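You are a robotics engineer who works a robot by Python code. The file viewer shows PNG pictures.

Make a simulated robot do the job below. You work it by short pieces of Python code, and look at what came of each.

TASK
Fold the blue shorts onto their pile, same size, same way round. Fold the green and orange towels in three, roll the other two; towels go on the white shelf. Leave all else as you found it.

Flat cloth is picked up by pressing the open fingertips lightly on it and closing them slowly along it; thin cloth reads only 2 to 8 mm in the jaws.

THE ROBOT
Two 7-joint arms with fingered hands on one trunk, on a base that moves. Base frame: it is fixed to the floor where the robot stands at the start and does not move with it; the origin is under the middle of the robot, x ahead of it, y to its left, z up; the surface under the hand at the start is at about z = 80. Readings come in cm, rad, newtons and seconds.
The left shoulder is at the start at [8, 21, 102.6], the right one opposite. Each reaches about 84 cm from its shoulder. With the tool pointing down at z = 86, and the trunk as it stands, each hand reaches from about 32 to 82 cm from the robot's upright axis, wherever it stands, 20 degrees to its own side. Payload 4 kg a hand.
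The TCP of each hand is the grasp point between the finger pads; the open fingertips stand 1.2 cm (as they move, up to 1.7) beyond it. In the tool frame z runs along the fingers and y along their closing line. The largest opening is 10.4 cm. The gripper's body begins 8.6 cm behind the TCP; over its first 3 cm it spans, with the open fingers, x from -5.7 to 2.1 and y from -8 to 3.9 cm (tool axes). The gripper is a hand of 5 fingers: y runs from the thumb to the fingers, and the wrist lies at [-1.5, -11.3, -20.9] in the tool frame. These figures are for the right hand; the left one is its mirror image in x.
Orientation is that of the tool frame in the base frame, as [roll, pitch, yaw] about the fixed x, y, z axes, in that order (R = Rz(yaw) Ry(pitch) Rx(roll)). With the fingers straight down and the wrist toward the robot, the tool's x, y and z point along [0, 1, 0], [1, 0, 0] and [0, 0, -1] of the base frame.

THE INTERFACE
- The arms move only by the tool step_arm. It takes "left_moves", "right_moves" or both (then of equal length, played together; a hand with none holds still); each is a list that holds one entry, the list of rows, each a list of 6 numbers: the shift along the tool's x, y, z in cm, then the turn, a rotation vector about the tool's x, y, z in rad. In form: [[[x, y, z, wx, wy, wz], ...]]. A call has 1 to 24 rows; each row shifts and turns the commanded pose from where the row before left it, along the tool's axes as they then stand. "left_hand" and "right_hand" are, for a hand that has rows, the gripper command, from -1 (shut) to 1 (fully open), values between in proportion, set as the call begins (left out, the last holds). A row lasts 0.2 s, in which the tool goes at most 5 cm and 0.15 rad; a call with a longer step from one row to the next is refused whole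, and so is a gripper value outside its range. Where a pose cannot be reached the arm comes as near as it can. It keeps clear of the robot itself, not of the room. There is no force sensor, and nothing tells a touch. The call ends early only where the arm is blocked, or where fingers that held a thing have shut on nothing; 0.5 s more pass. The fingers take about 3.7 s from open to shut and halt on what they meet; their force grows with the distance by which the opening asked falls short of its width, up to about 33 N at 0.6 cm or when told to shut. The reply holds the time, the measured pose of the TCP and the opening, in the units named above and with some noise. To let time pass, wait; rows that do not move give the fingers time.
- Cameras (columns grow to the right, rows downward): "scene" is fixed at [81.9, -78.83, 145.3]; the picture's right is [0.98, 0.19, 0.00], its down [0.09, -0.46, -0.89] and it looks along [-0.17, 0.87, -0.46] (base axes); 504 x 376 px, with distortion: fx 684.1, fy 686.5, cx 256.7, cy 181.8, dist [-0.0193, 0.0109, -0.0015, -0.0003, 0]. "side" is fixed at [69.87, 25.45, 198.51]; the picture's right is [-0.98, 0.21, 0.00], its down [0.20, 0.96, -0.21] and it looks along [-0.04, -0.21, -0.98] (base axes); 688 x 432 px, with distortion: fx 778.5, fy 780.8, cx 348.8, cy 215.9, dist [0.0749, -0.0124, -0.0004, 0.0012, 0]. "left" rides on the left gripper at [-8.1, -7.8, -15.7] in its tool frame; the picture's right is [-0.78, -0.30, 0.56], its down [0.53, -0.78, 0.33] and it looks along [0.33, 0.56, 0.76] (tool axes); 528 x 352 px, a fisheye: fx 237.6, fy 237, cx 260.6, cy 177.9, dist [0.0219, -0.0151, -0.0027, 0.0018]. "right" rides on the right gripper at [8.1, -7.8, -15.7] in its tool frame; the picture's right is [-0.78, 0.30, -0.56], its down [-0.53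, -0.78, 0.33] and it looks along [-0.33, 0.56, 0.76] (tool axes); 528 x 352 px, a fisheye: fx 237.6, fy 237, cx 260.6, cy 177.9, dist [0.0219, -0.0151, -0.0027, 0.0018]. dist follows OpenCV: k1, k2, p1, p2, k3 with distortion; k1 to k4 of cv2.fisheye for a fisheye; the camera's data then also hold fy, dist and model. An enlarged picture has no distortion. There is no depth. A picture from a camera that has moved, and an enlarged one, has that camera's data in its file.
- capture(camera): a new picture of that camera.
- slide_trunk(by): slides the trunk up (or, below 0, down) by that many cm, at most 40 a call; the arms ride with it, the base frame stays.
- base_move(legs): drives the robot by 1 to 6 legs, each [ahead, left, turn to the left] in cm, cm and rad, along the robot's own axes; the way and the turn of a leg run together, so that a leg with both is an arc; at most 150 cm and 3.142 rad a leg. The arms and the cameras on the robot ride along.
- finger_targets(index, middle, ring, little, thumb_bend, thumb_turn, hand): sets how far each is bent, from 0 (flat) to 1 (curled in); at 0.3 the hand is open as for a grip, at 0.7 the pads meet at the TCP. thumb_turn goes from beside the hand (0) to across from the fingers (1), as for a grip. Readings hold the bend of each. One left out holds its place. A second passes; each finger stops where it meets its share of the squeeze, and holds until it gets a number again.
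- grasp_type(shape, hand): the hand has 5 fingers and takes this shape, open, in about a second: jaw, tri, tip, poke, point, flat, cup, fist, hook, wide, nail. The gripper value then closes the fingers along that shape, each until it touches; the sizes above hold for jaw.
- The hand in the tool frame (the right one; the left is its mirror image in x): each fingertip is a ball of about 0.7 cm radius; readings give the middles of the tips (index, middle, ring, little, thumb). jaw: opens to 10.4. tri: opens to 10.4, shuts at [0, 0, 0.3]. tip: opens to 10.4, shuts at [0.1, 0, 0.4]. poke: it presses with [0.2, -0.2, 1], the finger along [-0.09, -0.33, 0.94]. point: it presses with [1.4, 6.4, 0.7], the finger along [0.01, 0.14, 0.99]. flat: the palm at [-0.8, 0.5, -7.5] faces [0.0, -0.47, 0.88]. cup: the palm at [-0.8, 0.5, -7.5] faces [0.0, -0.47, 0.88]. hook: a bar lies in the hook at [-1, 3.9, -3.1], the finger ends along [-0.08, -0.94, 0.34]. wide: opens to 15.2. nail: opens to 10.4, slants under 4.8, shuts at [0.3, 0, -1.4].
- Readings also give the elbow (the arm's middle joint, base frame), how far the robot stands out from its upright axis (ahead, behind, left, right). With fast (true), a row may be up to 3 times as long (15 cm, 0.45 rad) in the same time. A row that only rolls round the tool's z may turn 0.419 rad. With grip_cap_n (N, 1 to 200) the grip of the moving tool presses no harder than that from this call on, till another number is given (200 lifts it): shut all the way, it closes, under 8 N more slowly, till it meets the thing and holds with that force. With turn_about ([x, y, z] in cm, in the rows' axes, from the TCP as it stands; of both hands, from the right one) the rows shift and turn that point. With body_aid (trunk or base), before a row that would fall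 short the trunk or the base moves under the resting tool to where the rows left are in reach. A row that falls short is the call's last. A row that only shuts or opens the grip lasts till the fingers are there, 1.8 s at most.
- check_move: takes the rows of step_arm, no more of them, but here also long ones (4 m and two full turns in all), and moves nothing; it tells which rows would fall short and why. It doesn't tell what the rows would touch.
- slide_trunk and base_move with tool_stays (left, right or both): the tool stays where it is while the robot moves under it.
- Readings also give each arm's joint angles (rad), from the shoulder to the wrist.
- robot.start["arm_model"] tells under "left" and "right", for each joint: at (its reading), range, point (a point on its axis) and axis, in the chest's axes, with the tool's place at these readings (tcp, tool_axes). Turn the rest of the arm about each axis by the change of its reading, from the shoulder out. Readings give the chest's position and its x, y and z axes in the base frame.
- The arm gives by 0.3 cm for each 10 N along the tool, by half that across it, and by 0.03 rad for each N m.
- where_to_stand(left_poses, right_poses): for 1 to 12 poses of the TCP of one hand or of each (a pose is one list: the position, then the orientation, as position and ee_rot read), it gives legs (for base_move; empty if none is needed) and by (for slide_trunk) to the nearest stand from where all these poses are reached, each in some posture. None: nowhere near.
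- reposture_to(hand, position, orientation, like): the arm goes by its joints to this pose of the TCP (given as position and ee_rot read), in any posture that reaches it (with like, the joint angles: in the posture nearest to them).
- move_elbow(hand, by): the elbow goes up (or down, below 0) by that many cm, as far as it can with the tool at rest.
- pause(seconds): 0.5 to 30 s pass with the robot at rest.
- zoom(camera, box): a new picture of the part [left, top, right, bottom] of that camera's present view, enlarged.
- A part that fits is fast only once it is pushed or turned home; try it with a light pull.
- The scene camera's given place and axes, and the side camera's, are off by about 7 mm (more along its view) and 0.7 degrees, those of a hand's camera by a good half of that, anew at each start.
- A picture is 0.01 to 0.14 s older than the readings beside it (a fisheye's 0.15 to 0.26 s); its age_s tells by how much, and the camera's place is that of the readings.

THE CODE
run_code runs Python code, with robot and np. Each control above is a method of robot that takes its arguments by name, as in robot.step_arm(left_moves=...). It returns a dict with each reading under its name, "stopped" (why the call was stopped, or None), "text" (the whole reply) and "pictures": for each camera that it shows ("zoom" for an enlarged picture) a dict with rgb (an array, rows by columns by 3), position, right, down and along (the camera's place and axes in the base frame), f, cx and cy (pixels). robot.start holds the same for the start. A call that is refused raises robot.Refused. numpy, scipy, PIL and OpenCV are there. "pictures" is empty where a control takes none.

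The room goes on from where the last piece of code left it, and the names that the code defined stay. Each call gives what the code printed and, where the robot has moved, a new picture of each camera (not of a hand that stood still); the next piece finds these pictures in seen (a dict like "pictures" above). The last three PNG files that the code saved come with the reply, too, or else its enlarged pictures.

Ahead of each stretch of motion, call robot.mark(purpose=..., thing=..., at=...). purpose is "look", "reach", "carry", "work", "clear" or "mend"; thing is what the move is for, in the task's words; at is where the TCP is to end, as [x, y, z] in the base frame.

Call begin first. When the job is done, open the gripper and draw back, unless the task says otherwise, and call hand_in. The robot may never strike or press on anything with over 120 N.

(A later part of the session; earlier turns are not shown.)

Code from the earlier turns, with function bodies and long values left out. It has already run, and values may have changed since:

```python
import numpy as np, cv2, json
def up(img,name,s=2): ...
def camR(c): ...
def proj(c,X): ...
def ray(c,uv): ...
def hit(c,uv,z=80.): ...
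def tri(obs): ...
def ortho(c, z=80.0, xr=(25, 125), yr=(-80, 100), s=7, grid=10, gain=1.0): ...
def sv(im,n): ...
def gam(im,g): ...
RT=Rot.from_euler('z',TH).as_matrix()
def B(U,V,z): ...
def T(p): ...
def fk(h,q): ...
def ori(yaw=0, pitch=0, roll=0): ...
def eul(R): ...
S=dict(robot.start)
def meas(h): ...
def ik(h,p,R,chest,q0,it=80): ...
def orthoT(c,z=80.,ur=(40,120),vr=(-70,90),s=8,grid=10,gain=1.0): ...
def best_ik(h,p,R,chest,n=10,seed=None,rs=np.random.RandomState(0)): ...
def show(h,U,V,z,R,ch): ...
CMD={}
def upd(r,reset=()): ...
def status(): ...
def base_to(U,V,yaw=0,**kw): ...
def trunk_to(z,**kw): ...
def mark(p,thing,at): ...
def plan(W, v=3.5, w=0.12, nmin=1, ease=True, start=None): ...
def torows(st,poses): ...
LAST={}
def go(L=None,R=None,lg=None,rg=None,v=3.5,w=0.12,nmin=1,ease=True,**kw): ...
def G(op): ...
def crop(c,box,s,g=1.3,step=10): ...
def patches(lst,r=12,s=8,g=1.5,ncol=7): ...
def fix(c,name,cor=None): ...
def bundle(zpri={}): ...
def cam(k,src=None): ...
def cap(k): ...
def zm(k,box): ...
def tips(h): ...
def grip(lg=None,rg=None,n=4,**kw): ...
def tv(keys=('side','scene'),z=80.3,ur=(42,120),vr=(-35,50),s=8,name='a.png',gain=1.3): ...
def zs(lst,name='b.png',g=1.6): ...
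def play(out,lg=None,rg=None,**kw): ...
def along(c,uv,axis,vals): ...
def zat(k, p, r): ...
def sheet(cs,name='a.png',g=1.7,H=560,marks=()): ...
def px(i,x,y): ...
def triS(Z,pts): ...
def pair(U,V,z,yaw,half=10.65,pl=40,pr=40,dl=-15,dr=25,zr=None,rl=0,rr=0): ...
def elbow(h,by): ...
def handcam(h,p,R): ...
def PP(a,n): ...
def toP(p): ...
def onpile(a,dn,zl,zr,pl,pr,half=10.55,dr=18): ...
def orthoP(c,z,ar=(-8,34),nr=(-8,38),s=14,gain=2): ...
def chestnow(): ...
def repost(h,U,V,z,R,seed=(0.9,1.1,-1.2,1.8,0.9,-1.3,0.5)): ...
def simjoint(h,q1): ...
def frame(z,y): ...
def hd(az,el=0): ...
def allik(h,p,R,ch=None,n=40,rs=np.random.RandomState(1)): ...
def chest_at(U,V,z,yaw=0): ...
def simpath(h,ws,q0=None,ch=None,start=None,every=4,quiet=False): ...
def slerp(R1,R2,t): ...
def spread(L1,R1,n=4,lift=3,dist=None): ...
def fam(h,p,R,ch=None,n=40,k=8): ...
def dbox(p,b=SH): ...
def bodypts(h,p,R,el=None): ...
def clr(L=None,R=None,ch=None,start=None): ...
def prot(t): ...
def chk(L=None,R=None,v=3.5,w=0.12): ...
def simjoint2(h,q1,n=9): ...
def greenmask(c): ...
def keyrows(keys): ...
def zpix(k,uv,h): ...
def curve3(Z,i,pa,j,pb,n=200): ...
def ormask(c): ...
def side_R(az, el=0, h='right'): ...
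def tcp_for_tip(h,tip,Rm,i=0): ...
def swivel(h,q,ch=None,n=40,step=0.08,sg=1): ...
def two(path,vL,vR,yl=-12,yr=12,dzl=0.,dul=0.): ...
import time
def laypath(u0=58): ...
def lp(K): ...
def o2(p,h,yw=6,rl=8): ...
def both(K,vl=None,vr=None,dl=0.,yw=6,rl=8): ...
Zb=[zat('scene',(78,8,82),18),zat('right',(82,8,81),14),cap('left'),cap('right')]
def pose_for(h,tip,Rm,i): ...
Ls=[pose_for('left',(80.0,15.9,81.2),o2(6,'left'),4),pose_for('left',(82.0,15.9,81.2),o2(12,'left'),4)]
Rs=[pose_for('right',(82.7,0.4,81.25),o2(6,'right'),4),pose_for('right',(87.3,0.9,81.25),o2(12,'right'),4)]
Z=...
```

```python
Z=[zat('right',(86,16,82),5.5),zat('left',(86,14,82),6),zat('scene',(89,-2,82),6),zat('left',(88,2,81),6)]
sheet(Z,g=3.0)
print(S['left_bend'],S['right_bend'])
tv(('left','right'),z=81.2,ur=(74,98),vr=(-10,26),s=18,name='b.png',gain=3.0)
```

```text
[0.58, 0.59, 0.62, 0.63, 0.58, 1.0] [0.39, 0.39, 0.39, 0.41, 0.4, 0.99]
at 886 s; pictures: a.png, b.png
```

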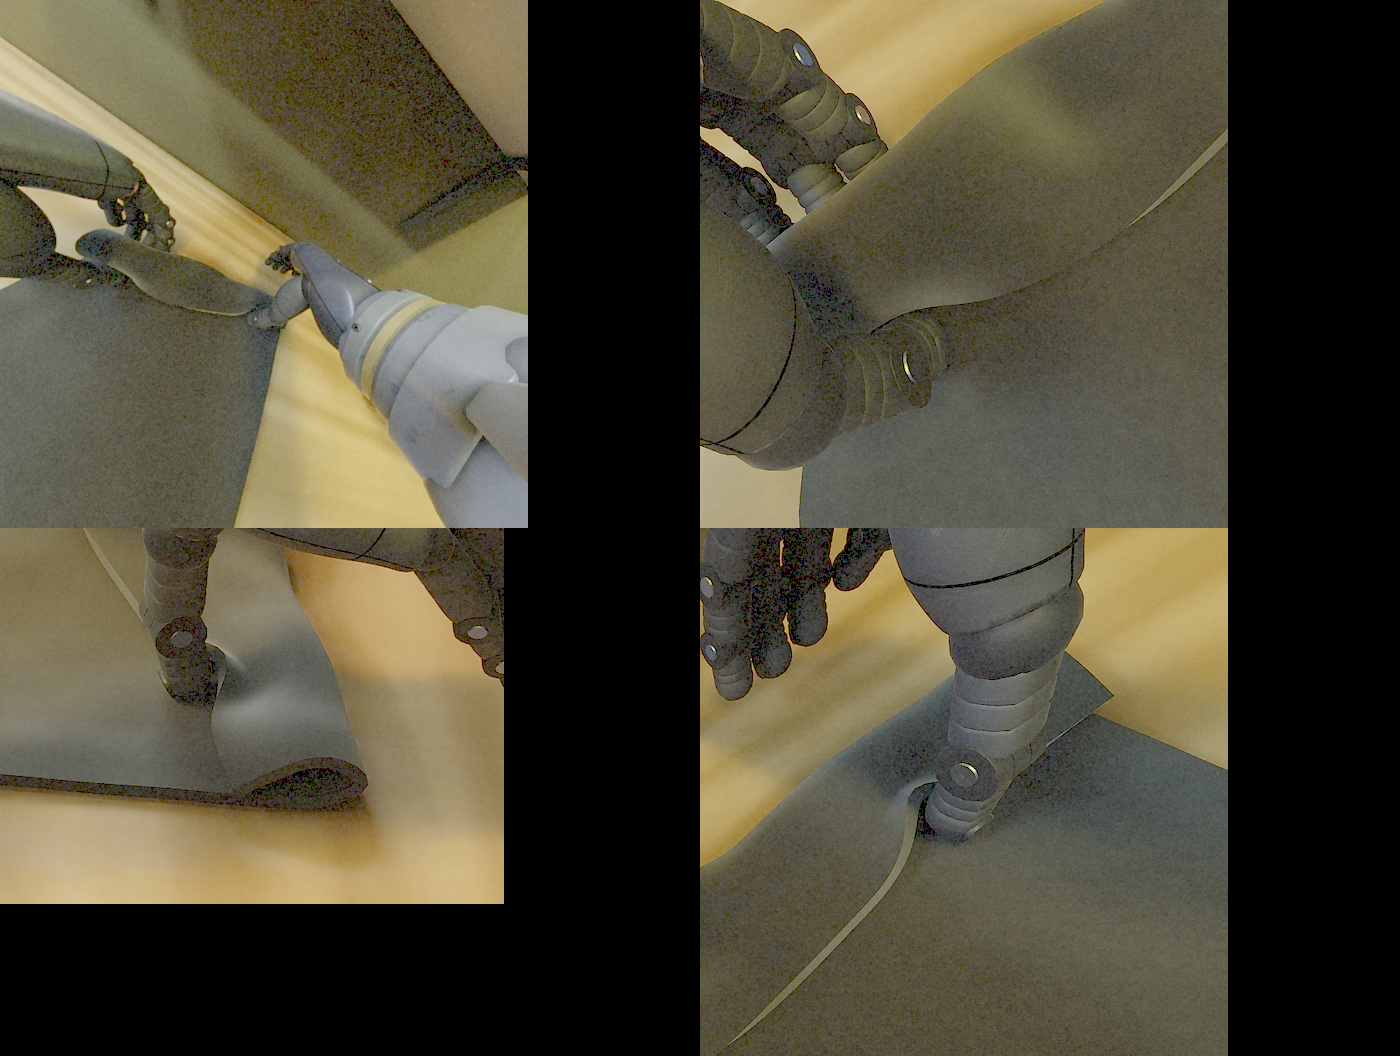

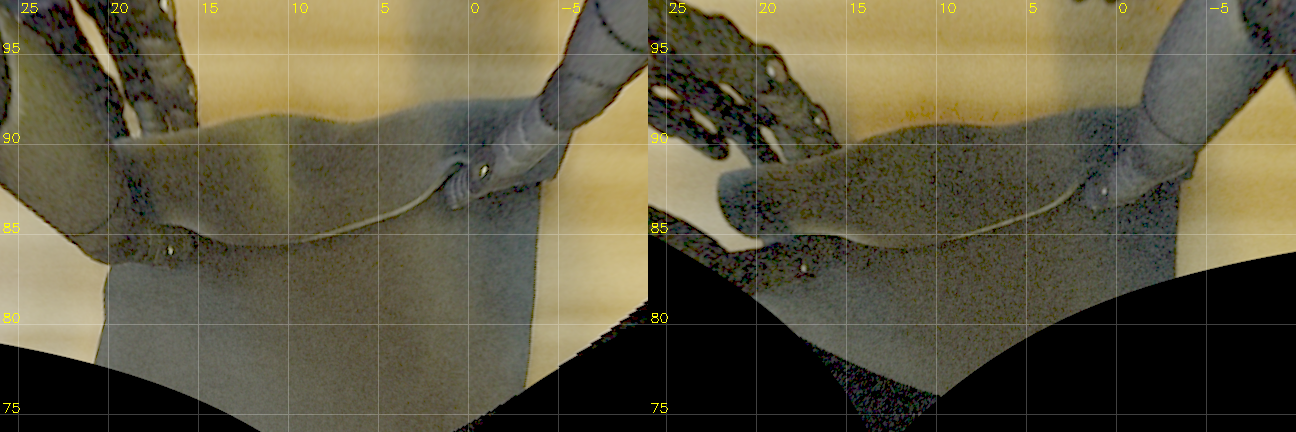

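```python
Ls=[(86.7,15.7,83.4,o2(8,'left')),(86.8,16,86.5,o2(2,'left'))]
Rs=[(91.6,1.2,83.6,o2(10,'right')),(89,1.2,86.5,o2(2,'right'))]
if chk(L=Ls,R=Rs) and clr(L=Ls,R=Rs)>2:
    mark('mend','dark grey towel',Rs[-1][:3])
    go(L=Ls,R=Rs,v=0.8,lg=G(7),rg=G(7))
    time.sleep(1.5)
    status()
    Z=[zat('scene',(89,-2,82),6),zat('left',(87,8,81),12),zat('right',(87,8,81),12),zat('side',(75,8,81),20)]
    sheet(Z,g=2.8)
    tv(('left','right'),z=81.1,ur=(72,96),vr=(-10,26),s=18,name='b.png',gain=3.0)
```

```text
4 rows; every row is in reach
left shelf clr [13.5 11.4  9.3  8.1] min 8.1 | table clr min 5.4
right shelf clr [10.1  8.4  6.8  6.2] min 6.2 | table clr min 5.5
t=888.2 base U,V=24.2,12.8 yaw -0.0 chest z 128.0
left T [86.93 16.11 86.42] cmd-err [ 0.13  0.11 -0.08] rot err 0.007 open 6.97 q [-0.84  0.86  1.23  1.08 -0.45 -0.86 -0.34] elbow [ 45.  16. 108.]
right T [89.04  1.31 86.46] cmd-err [ 0.04  0.11 -0.04] rot err 0.005 open 7.11 q [ 0.26  0.67 -0.65  1.06  0.36 -0.92  0.26] elbow [ 49. -14. 104.]
at 888 s; pictures: scene, right, left, side, a.png, b.png
```

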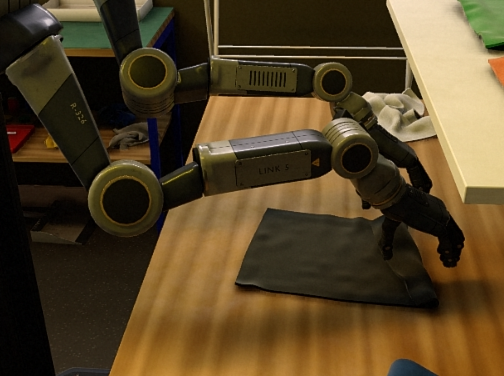

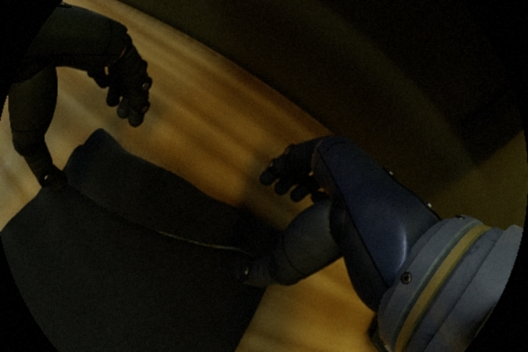

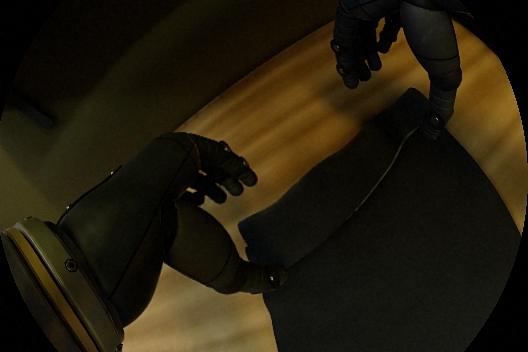

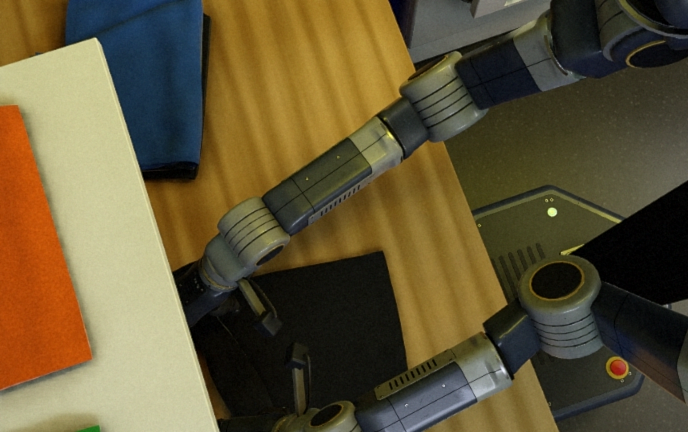

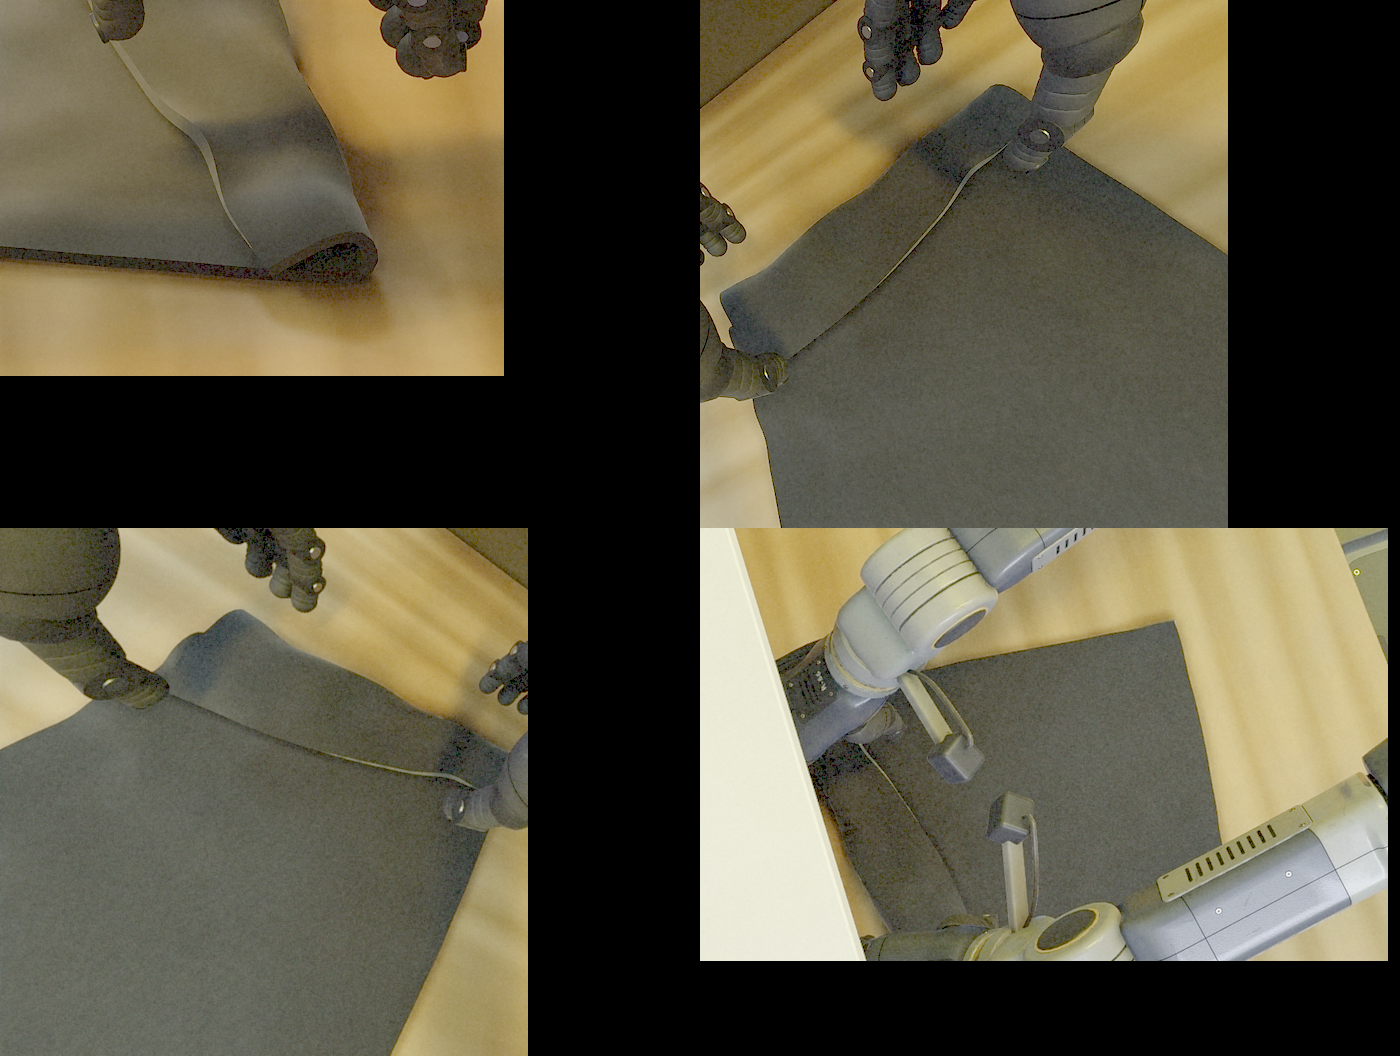

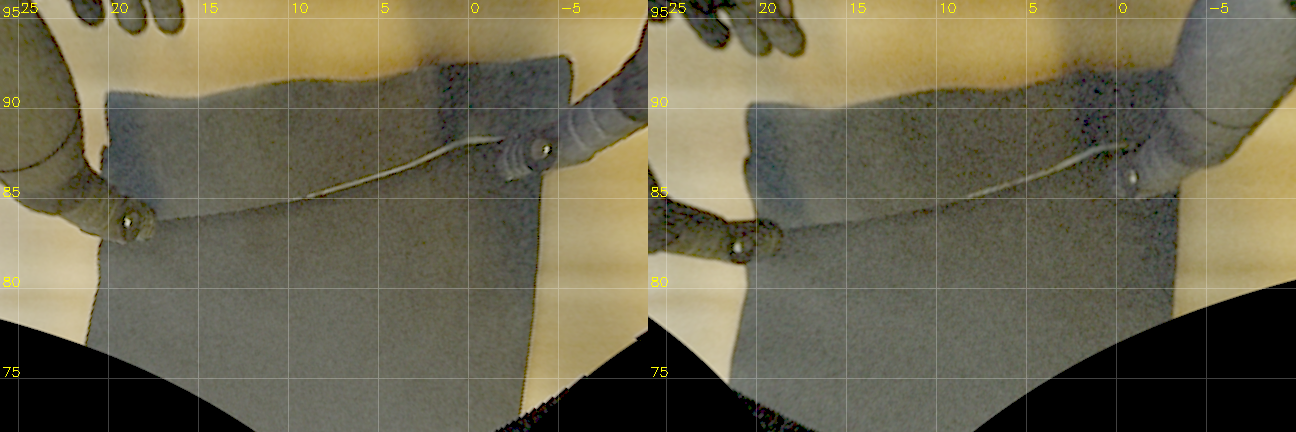

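```python
Rl=ori(-6,-8,-5)
Ls=[pose_for('left',(87.2,15.2,84.0),Rl,1),pose_for('left',(86.9,15.2,82.15),Rl,1),pose_for('left',(88.5,15.1,82.0),Rl,1),pose_for('left',(93.4,14.7,82.05),Rl,1),pose_for('left',(94.4,14.7,84.5),o2(0,'left'),1)]
r0=T(CMD['right'][0]); Rs=[(89,-0.5,86.3,CMD['right'][1])]+[(89.2,-1.0,86.2,CMD['right'][1])]*4
print([np.round(p[:3],1) for p in Ls])
simpath('left',Ls,every=4)
if chk(L=Ls,R=Rs) and clr(L=Ls,R=Rs)>2:
    mark('mend','dark grey towel',Ls[-1][:3])
    go(L=Ls,R=Rs,v=1.1)
    time.sleep(1)
    status()
    Z=[zat('scene',(89,5,82),10),zat('left',(89,8,81),12),zat('right',(89,8,81),12),zat('side',(75,8,81),20)]
    sheet(Z,g=2.8)
    tv(('left','right'),z=81.1,ur=(74,98),vr=(-10,26),s=18,name='b.png',gain=3.0)
```

```text
[array([83. , 14.7, 85. ]), array([82.7, 14.7, 83.2]), array([84.3, 14.6, 83. ]), array([89.2, 14.2, 83.1]), array([90.1, 14.2, 85. ])]
  [85. 15. 86.] [-0.87  0.86  1.23  1.1  -0.49 -0.92 -0.31] e0.0 elbow [ 45.  15. 108.]
  [89. 14. 83.] [-0.6   1.    1.13  0.6  -0.75 -0.82 -0.12] e0.0 elbow [ 52.  18. 111.]
  [90. 14. 85.] [-0.69  0.96  1.19  0.78 -0.59 -0.76 -0.25] e0.0 elbow [ 50.  17. 110.]
7 rows; every row is in reach
left shelf clr [8.4 8.3 9.1 6.3 4.4 5.1 5.4] min 4.4 | table clr min 4.7
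right shelf clr [6.3 6.3 6.2 6.2 6.2 6.2 6.2] min 6.2 | table clr min 8.2
t=891.6 base U,V=24.2,12.8 yaw -0.0 chest z 128.0
left T [90.19 14.29 84.97] cmd-err [ 0.06  0.12 -0.05] rot err 0.006 open 6.97 q [-0.7   0.96  1.21  0.79 -0.61 -0.77 -0.26] elbow [ 50.  17. 110.]
right T [89.24 -0.87 86.14] cmd-err [ 0.04  0.13 -0.06] rot err 0.005 open 7.11 q [ 0.3   0.67 -0.64  1.04  0.4  -0.91  0.19] elbow [ 48. -15. 104.]
at 892 s; pictures: scene, right, left, side, a.png, b.png
```

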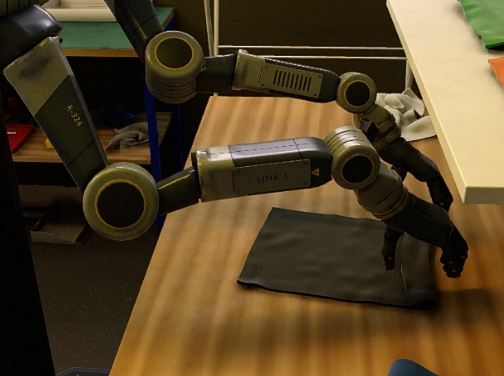

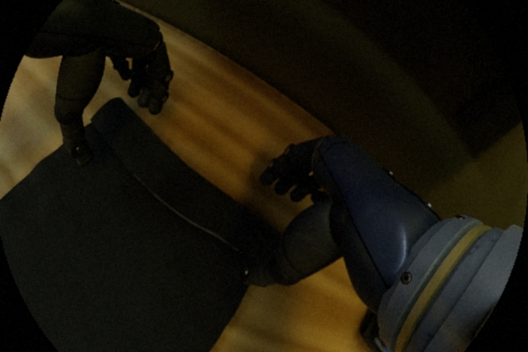

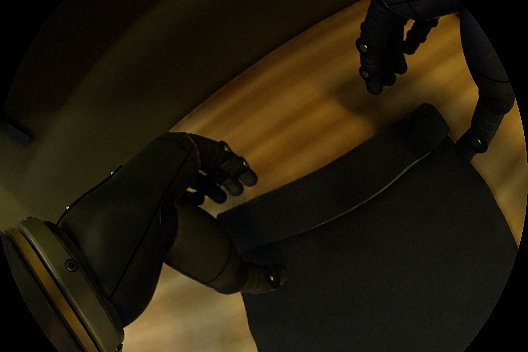

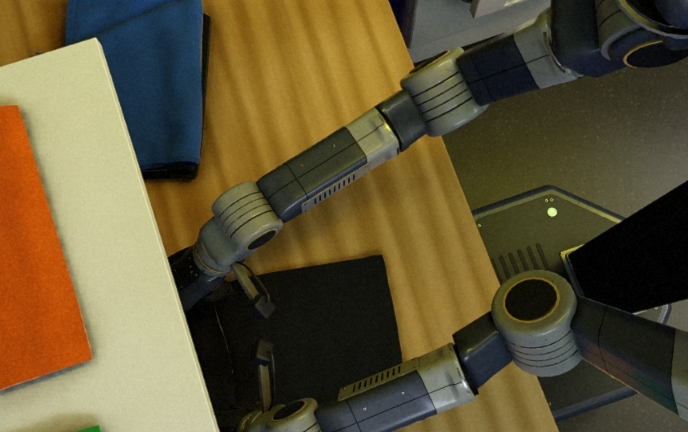

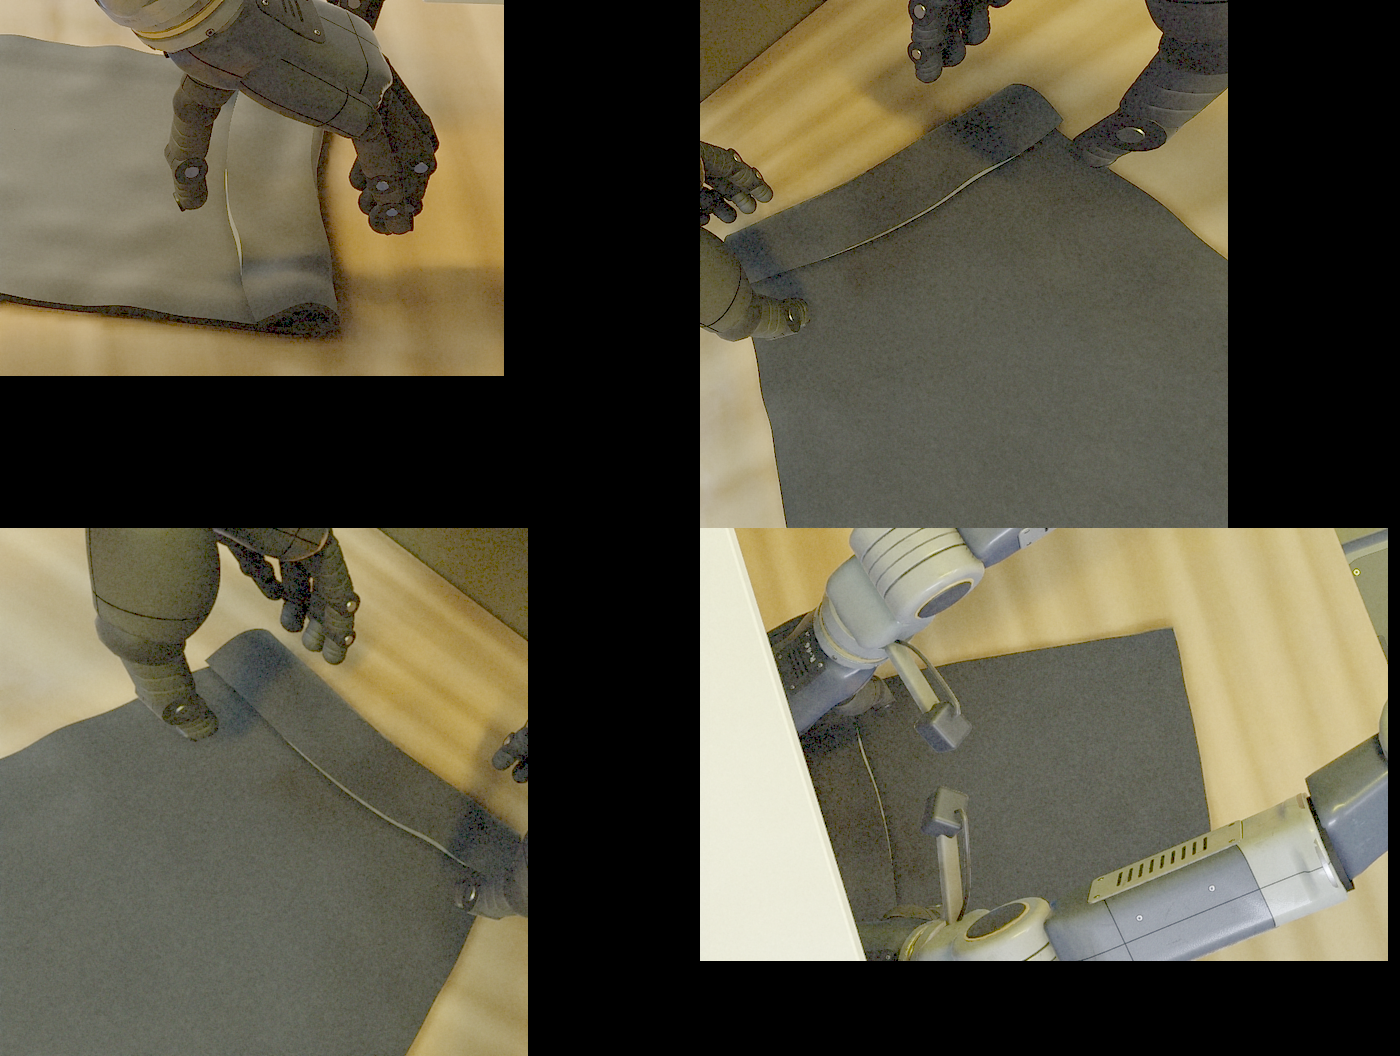

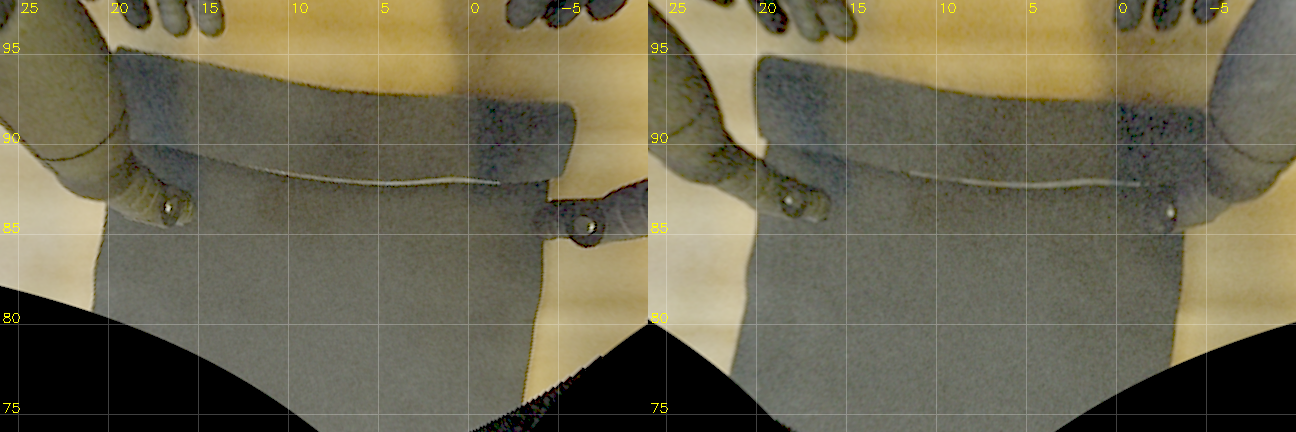

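```python
TY=-7
def o3(p,h,yw=6,rl=12,ty=None): s=1 if h=='right' else -1; return ori((TY if ty is None else ty)+s*yw,p,s*rl)
def jawpose(h,E,Tc,Fc,**k):
    # E: (U,V) origin; Tc,Fc: (x ahead, height) of thumb and finger centres -> pose, opening
    Tc=np.array(Tc,float);Fc=np.array(Fc,float); d=Fc-Tc; p=np.degrees(np.arctan2(d[1],d[0])); Rm=o3(p,h,**k); m=(Tc+Fc)/2
    a=np.radians(k.get('ty',TY)); c=np.array([E[0]+m[0]*np.cos(a),E[1]+m[0]*np.sin(a),80+m[1]])-RT.T@Rm@[0,0,0.3]
    return (*c,Rm),np.linalg.norm(d)-1.4
EL,ER=(89.0,14.2),(87.8,1.3)
steps=[((-0.8,3.6),(5.4,3.3)),((-0.7,1.62),(5.3,1.3)),((-0.7,1.62),(4.0,2.5)),((-0.7,1.65),(2.6,3.7)),((-3.8,2.2),(-0.3,3.75)),((-6.9,2.2),(-3.2,3.45))]
PL=[jawpose('left',EL,*s) for s in steps]; PR=[jawpose('right',ER,*s) for s in steps]
print([round(p[1],2) for p in PL]); print([np.round(p[0][:3],1) for p in PL])
ch=chest_at(24.2,12.8,120,0)
for h,P in (('left',PL),('right',PR)):
    q,e,pts=ik(h,*CMD[h],ch,S[h+'_joint angles']); print(h,q.round(2),T(pts[3]).round(0))
    simpath(h,[p[0] for p in P],q0=q,ch=ch,every=3)
clr(L=[p[0] for p in PL],R=[p[0] for p in PR],ch=ch)
swivel('left',ik('left',*CMD['left'],ch,S['left_joint angles'])[0],ch=ch,sg=-1,n=28)
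```

```text
[np.float64(4.81), np.float64(4.61), np.float64(3.38), np.float64(2.48), np.float64(2.43), np.float64(2.51)]
[array([91.3, 14. , 83.7]), array([91.3, 14. , 81.8]), array([90.6, 14.1, 82.3]), array([89.8, 14.2, 82.9]), array([86.9, 14.5, 83.2]), array([83.9, 14.9, 83.1])]
left [-0.76  1.05  1.18  0.97 -0.63 -0.97 -0.27] [ 50.  15. 105.]
  [91. 14. 85.] [-0.71  1.08  1.18  0.91 -0.61 -0.98 -0.32] e0.0 elbow [ 51.  15. 105.]
  [91. 14. 82.] [-0.71  1.    1.25  0.92 -0.39 -0.88 -0.54] e0.0 elbow [ 50.  16. 103.]
  [90. 14. 83.] [-0.91  0.78  1.3   1.16  0.11 -0.62 -0.79] e0.0 elbow [43. 16. 98.]
  [85. 15. 83.] [-1.08  0.73  1.4   1.37  0.05 -0.75 -0.7 ] e0.0 elbow [40. 15. 97.]
  [84. 15. 83.] [-1.12  0.73  1.42  1.42  0.01 -0.81 -0.67] e0.0 elbow [39. 15. 97.]
right [ 0.31  0.75 -0.63  1.2   0.42 -1.13  0.23] [ 50. -16.  97.]
  [90. -0. 86.] [ 0.28  0.78 -0.62  1.15  0.41 -1.13  0.29] e0.0 elbow [ 51. -15.  97.]
  [90.  1. 82.] [ 0.27  0.65 -0.62  1.16  0.28 -0.95  0.43] e0.0 elbow [ 48. -14.  95.]
  [89.  1. 83.] [ 0.3   0.4  -0.62  1.34 -0.11 -0.61  0.62] e0.0 elbow [ 42. -13.  92.]
  [84.  2. 83.] [ 0.35  0.28 -0.64  1.53 -0.09 -0.74  0.53] e0.0 elbow [ 38. -12.  91.]
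  [83.  2. 83.] [ 0.36  0.26 -0.65  1.57 -0.06 -0.81  0.5 ] e0.0 elbow [ 38. -12.  91.]
left shelf clr [ 4.6  4.3  6.6  8.8 11.3 13.9 16.6 19.3 18.5 18.3 18.5] min 4.3 | table clr min 3.3
right shelf clr [ 5.8  5.9  8.1 10.6 13.2 15.9 18.4 19.9 19.5 19.6 19.9] min 5.8 | table clr min 3.3
[-0.74  1.03  1.13  0.97 -0.6  -0.98 -0.25] 0.0 [ 50.  15. 104.]
[-0.68  0.94  0.89  0.97 -0.46 -1.04 -0.14] 0.0 [ 50.  18. 101.]
[-0.59  0.87  0.65  0.97 -0.32 -1.07 -0.03] 0.0 [50. 20. 99.]
[-0.48  0.83  0.4   0.97 -0.19 -1.1   0.07] 0.0 [50. 23. 98.]
[-0.36  0.8   0.15  0.97 -0.07 -1.11  0.17] 0.0 [51. 26. 98.]
[-0.24  0.8  -0.1   0.97  0.05 -1.11  0.27] 0.0 [52. 29. 98.]
[-0.12  0.82 -0.35  0.97  0.18 -1.1   0.36] 0.0 [53. 32. 98.]
at 892 s; pictures: none, as the robot has not moved
```

```python
mark('work','dark grey towel',PR[1][0][:3])
trunk_to(120,tool_stays='both')
elbow('left',-8)
status()
Ls=[p[0] for p in PL[:2]]; Rs=[p[0] for p in PR[:2]]
if chk(L=Ls,R=Rs) and clr(L=Ls,R=Rs)>2:
    go(L=Ls,R=Rs,v=0.9,lg=G(4.9),rg=G(4.7))
    print(tips('left'),tips('right'))
    status()
    Z=[zat('scene',(90,-2,82),6),zat('left',(90,8,81),10),zat('right',(90,8,81),10),zat('left',(90,14,81),5)]
    sheet(Z,g=2.8)
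```

```text
t=894.9 base U,V=24.2,12.8 yaw -0.0 chest z 120.0
left T [90.19 14.28 84.9 ] cmd-err [ 0.01  0.08 -0.11] rot err 0.003 open 6.97 q [-0.44  0.82  0.3   0.98 -0.15 -1.11  0.12] elbow [50. 25. 98.]
right T [89.26 -0.9  86.22] cmd-err [-0.    0.06 -0.04] rot err 0.002 open 7.11 q [ 0.33  0.75 -0.64  1.21  0.42 -1.13  0.24] elbow [ 50. -16.  97.]
4 rows; every row is in reach
left shelf clr [4.7 4.2 4.9 6. ] min 4.2 | table clr min 3.1
right shelf clr [5.9 5.7 6.5 7.4] min 5.7 | table clr min 3.1
[[94.28 12.59 81.4 ]
 [94.64 14.21 81.04]
 [95.14 15.81 81.04]
 [95.74 17.45 81.94]
 [88.19 14.73 81.6 ]] [[93.    1.74 81.25]
 [92.96  0.04 80.9 ]
 [93.03 -1.71 80.92]
 [93.3  -3.28 81.78]
 [86.89  1.11 81.66]]
t=896.9 base U,V=24.2,12.8 yaw -0.0 chest z 120.0
left T [91.39 13.97 81.82] cmd-err [ 0.08 -0.01  0.07] rot err 0.011 open 4.87 q [-0.36  0.88  0.33  0.75  0.02 -1.03 -0.1 ] elbow [ 53.  26. 100.]
right T [90.01  1.03 81.67] cmd-err [-0.09  0.08 -0.08] rot err 0.005 open 4.73 q [ 0.23  0.77 -0.61  1.02  0.41 -1.06  0.36] elbow [ 51. -14.  97.]
at 897 s; pictures: scene, right, left, side, a.png
```

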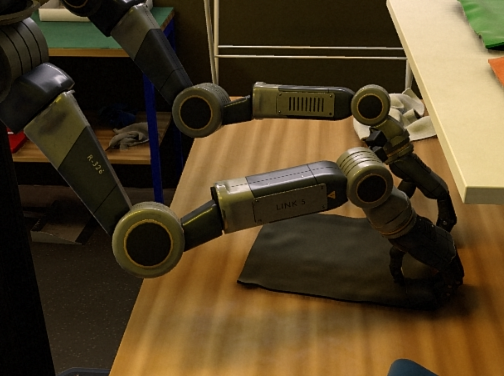

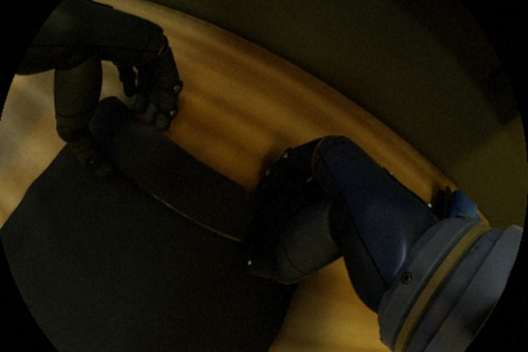

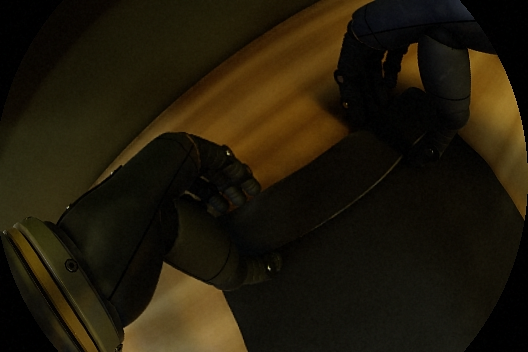

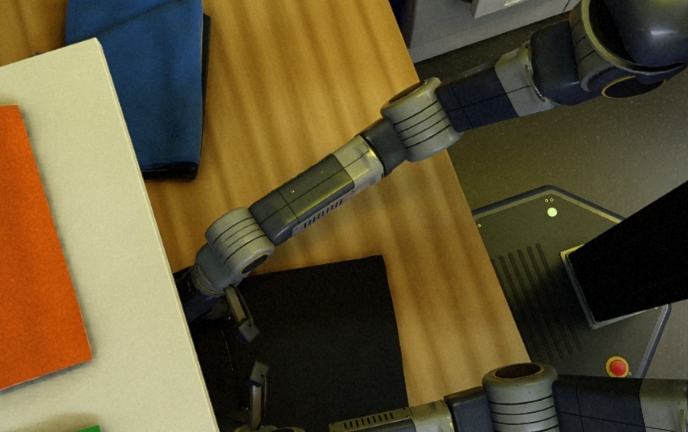

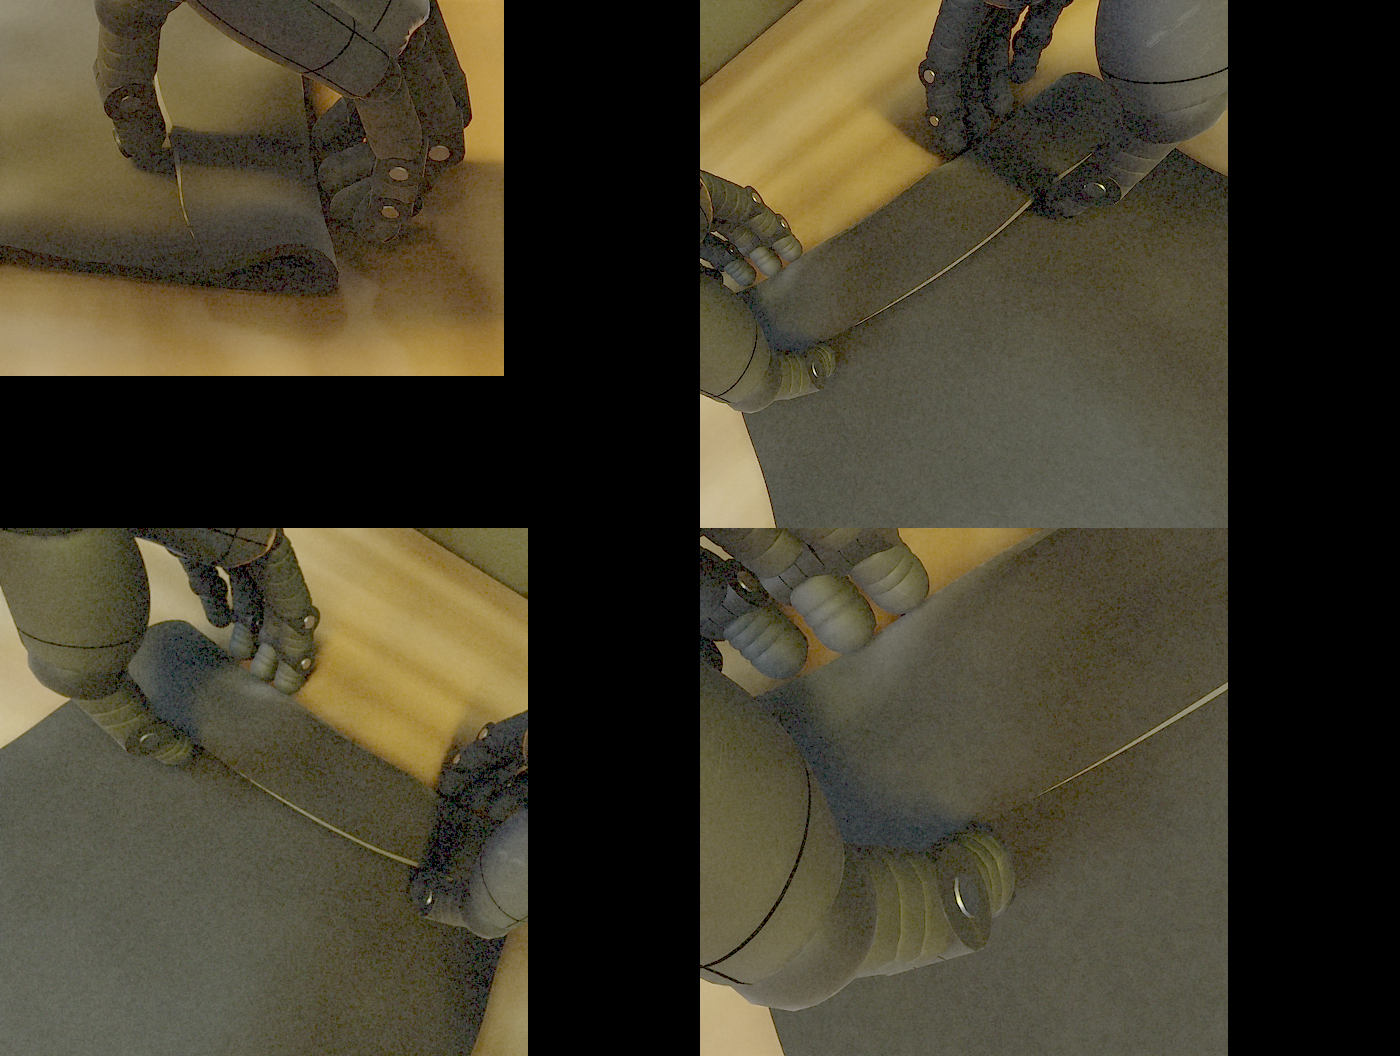

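```python
steps1=[((-0.65,1.62),(3.8,2.2)),((-0.6,1.68),(2.55,3.55))]
Ls=[jawpose('left',EL,*s)[0] for s in steps1]; Rs=[jawpose('right',ER,*s)[0] for s in steps1]
print(jawpose('left',EL,*steps1[-1])[1])
if chk(L=Ls,R=Rs):
    mark('work','dark grey towel',Rs[-1][:3])
    go(L=Ls,R=Rs,w=0.11,ease=False,lg=G(2.4),rg=G(2.4))
    print(tips('left'),tips('right'))
    status()
    Z=[zat('scene',(89,-2,82),6),zat('left',(89,8,82),10),zat('right',(89,8,82),10),zat('left',(89,1,82),5)]
    sheet(Z,g=2.8)
```

```text
2.2632499232239125
7 rows; every row is in reach
[[91.19 13.38 83.25]
 [91.51 14.96 83.05]
 [91.37 16.68 82.66]
 [91.27 18.5  83.55]
 [88.67 14.23 81.72]] [[89.89  1.68 83.26]
 [89.97  0.08 82.91]
 [89.31 -1.66 82.67]
 [88.78 -3.26 83.49]
 [87.55  1.46 82.  ]]
t=899.3 base U,V=24.2,12.8 yaw -0.0 chest z 120.0
left T [89.84 14.14 82.79] cmd-err [ 0.01 -0.02 -0.08] rot err 0.006 open 1.57 q [-0.51  0.42  0.35  1.19  0.16 -0.42 -0.1 ] elbow [41. 28. 92.]
right T [88.56  1.21 82.78] cmd-err [-0.05  0.08 -0.09] rot err 0.009 open 1.43 q [ 0.26  0.32 -0.56  1.36 -0.29 -0.5   0.72] elbow [ 39. -11.  91.]
at 899 s; pictures: scene, right, left, side, a.png
```

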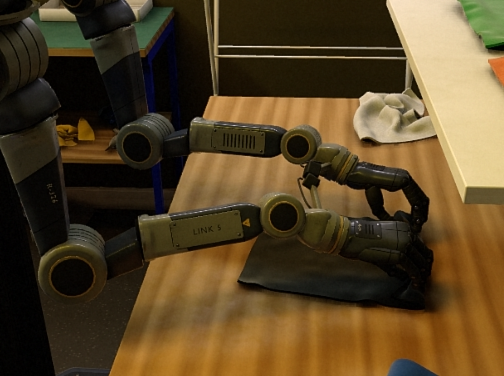

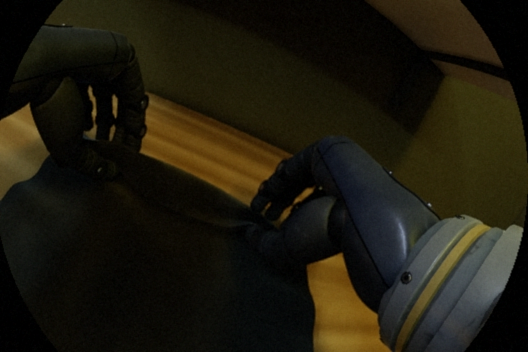

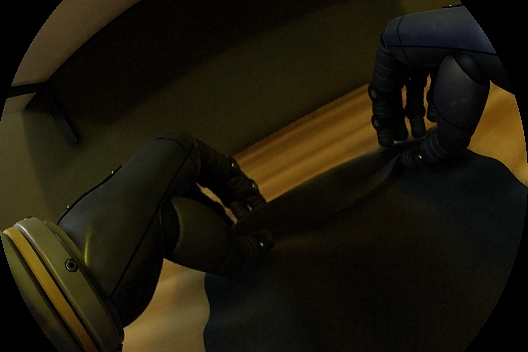

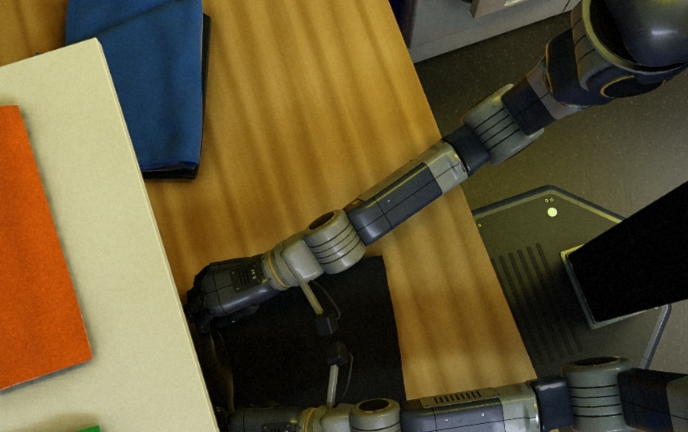

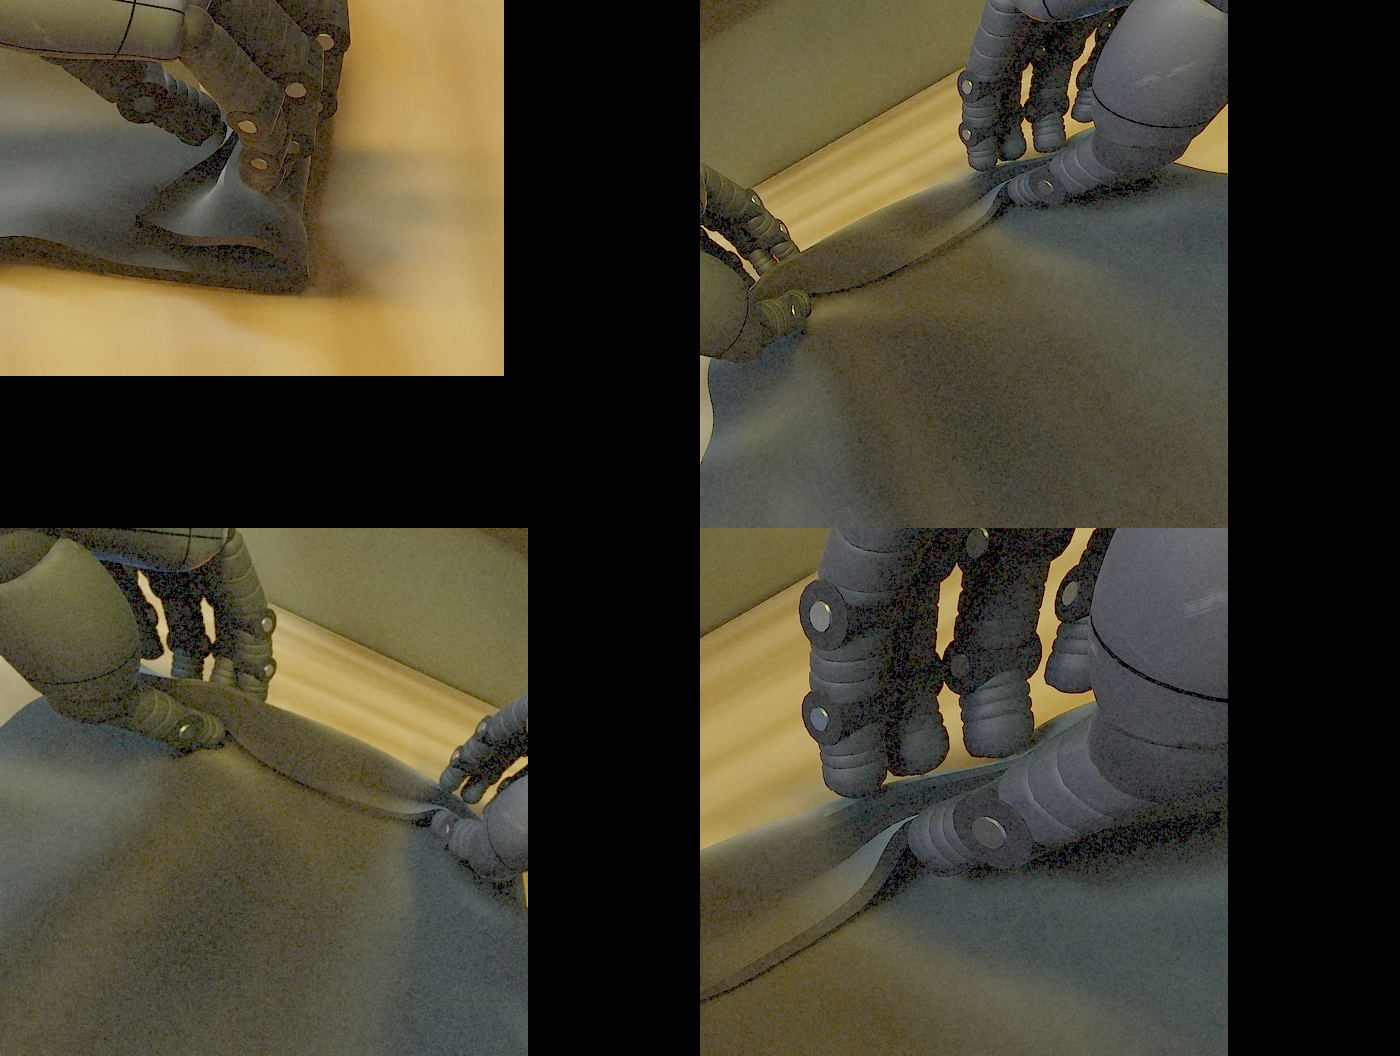

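```python
st=[((-1.2,2.6),(2.9,4.2)),((0.5,4.6),(5.1,3.9))]
Ls=[jawpose('left',EL,*s)[0] for s in st]; Rs=[jawpose('right',ER,*s)[0] for s in st]
if chk(L=Ls,R=Rs) and clr(L=Ls,R=Rs)>2:
    mark('mend','dark grey towel',Rs[-1][:3])
    go(L=Ls,R=Rs,w=0.12,lg=G(3.4),rg=G(3.4))
    time.sleep(1)
    print(tips('left'),tips('right'))
    status()
    Z=[zat('scene',(89,-2,82),6),zat('left',(89,8,82),10),zat('right',(89,8,82),10),zat('side',(75,8,81),20)]
    sheet(Z,g=2.8)
    tv(('left','right'),z=81.2,ur=(74,98),vr=(-10,26),s=18,name='b.png',gain=3.0)
```

```text
8 rows; every row is in reach
left shelf clr [18.  15.6 12.9 10.1  7.3  4.5  2.5  1.7] min 1.7 | table clr min 4.1
right shelf clr [19.3 17.4 15.  12.2  9.3  6.4  4.1  2.9] min 2.9 | table clr min 4.1
at 899 s; pictures: scene, side
```

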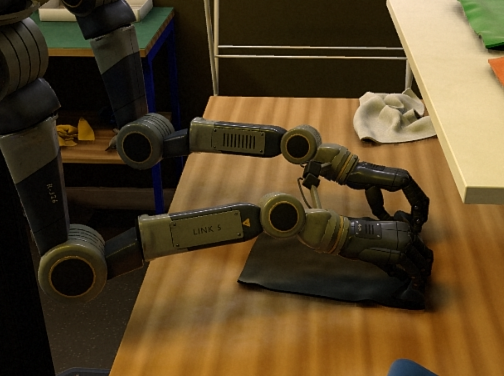

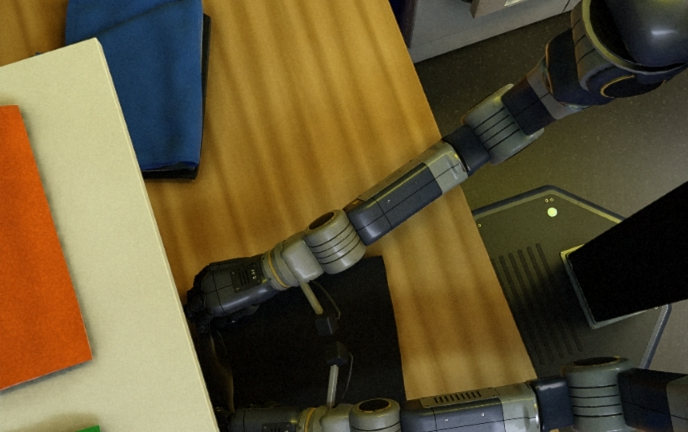

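```python
st=[((-1.2,2.6),(2.9,4.2)),((0.0,3.5),(4.7,3.7))]
Ls=[jawpose('left',EL,*s)[0] for s in st]; Rs=[jawpose('right',ER,*s)[0] for s in st]
if chk(L=Ls,R=Rs) and clr(L=Ls,R=Rs)>2:
    mark('mend','dark grey towel',Rs[-1][:3])
    go(L=Ls,R=Rs,w=0.12,lg=G(3.4),rg=G(3.4))
    time.sleep(1)
    print(tips('left'),tips('right'))
    status()
    Z=[zat('scene',(89,-2,82),6),zat('left',(89,8,82),10),zat('right',(89,8,82),10),zat('side',(75,8,81),20)]
    sheet(Z,g=2.8)
    tv(('left','right'),z=81.2,ur=(74,98),vr=(-10,26),s=18,name='b.png',gain=3.0)
```

```text
6 rows; every row is in reach
left shelf clr [17.9 15.5 12.7  9.8  7.3  6. ] min 6.0 | table clr min 4.2
right shelf clr [19.2 17.3 14.8 11.9  9.3  7.9] min 7.9 | table clr min 4.2
[[93.47 12.77 83.63]
 [93.95 14.39 83.4 ]
 [94.36 16.05 83.44]
 [94.87 17.61 84.28]
 [88.92 14.48 83.45]] [[92.48  1.63 83.66]
 [92.54 -0.05 83.22]
 [92.49 -1.76 83.35]
 [92.66 -3.41 84.15]
 [87.55  1.15 83.37]]
t=901.0 base U,V=24.2,12.8 yaw -0.0 chest z 120.0
left T [91.37 13.93 83.89] cmd-err [ 0.03 -0.04 -0.  ] rot err 0.009 open 3.39 q [-0.39  0.82  0.33  0.91  0.03 -1.02 -0.1 ] elbow [51. 25. 98.]
right T [90.08  1.01 83.79] cmd-err [-0.04  0.05 -0.1 ] rot err 0.007 open 3.39 q [ 0.26  0.73 -0.63  1.14  0.35 -1.04  0.41] elbow [ 50. -14.  96.]
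at 901 s; pictures: scene, right, left, side, a.png, b.png
```

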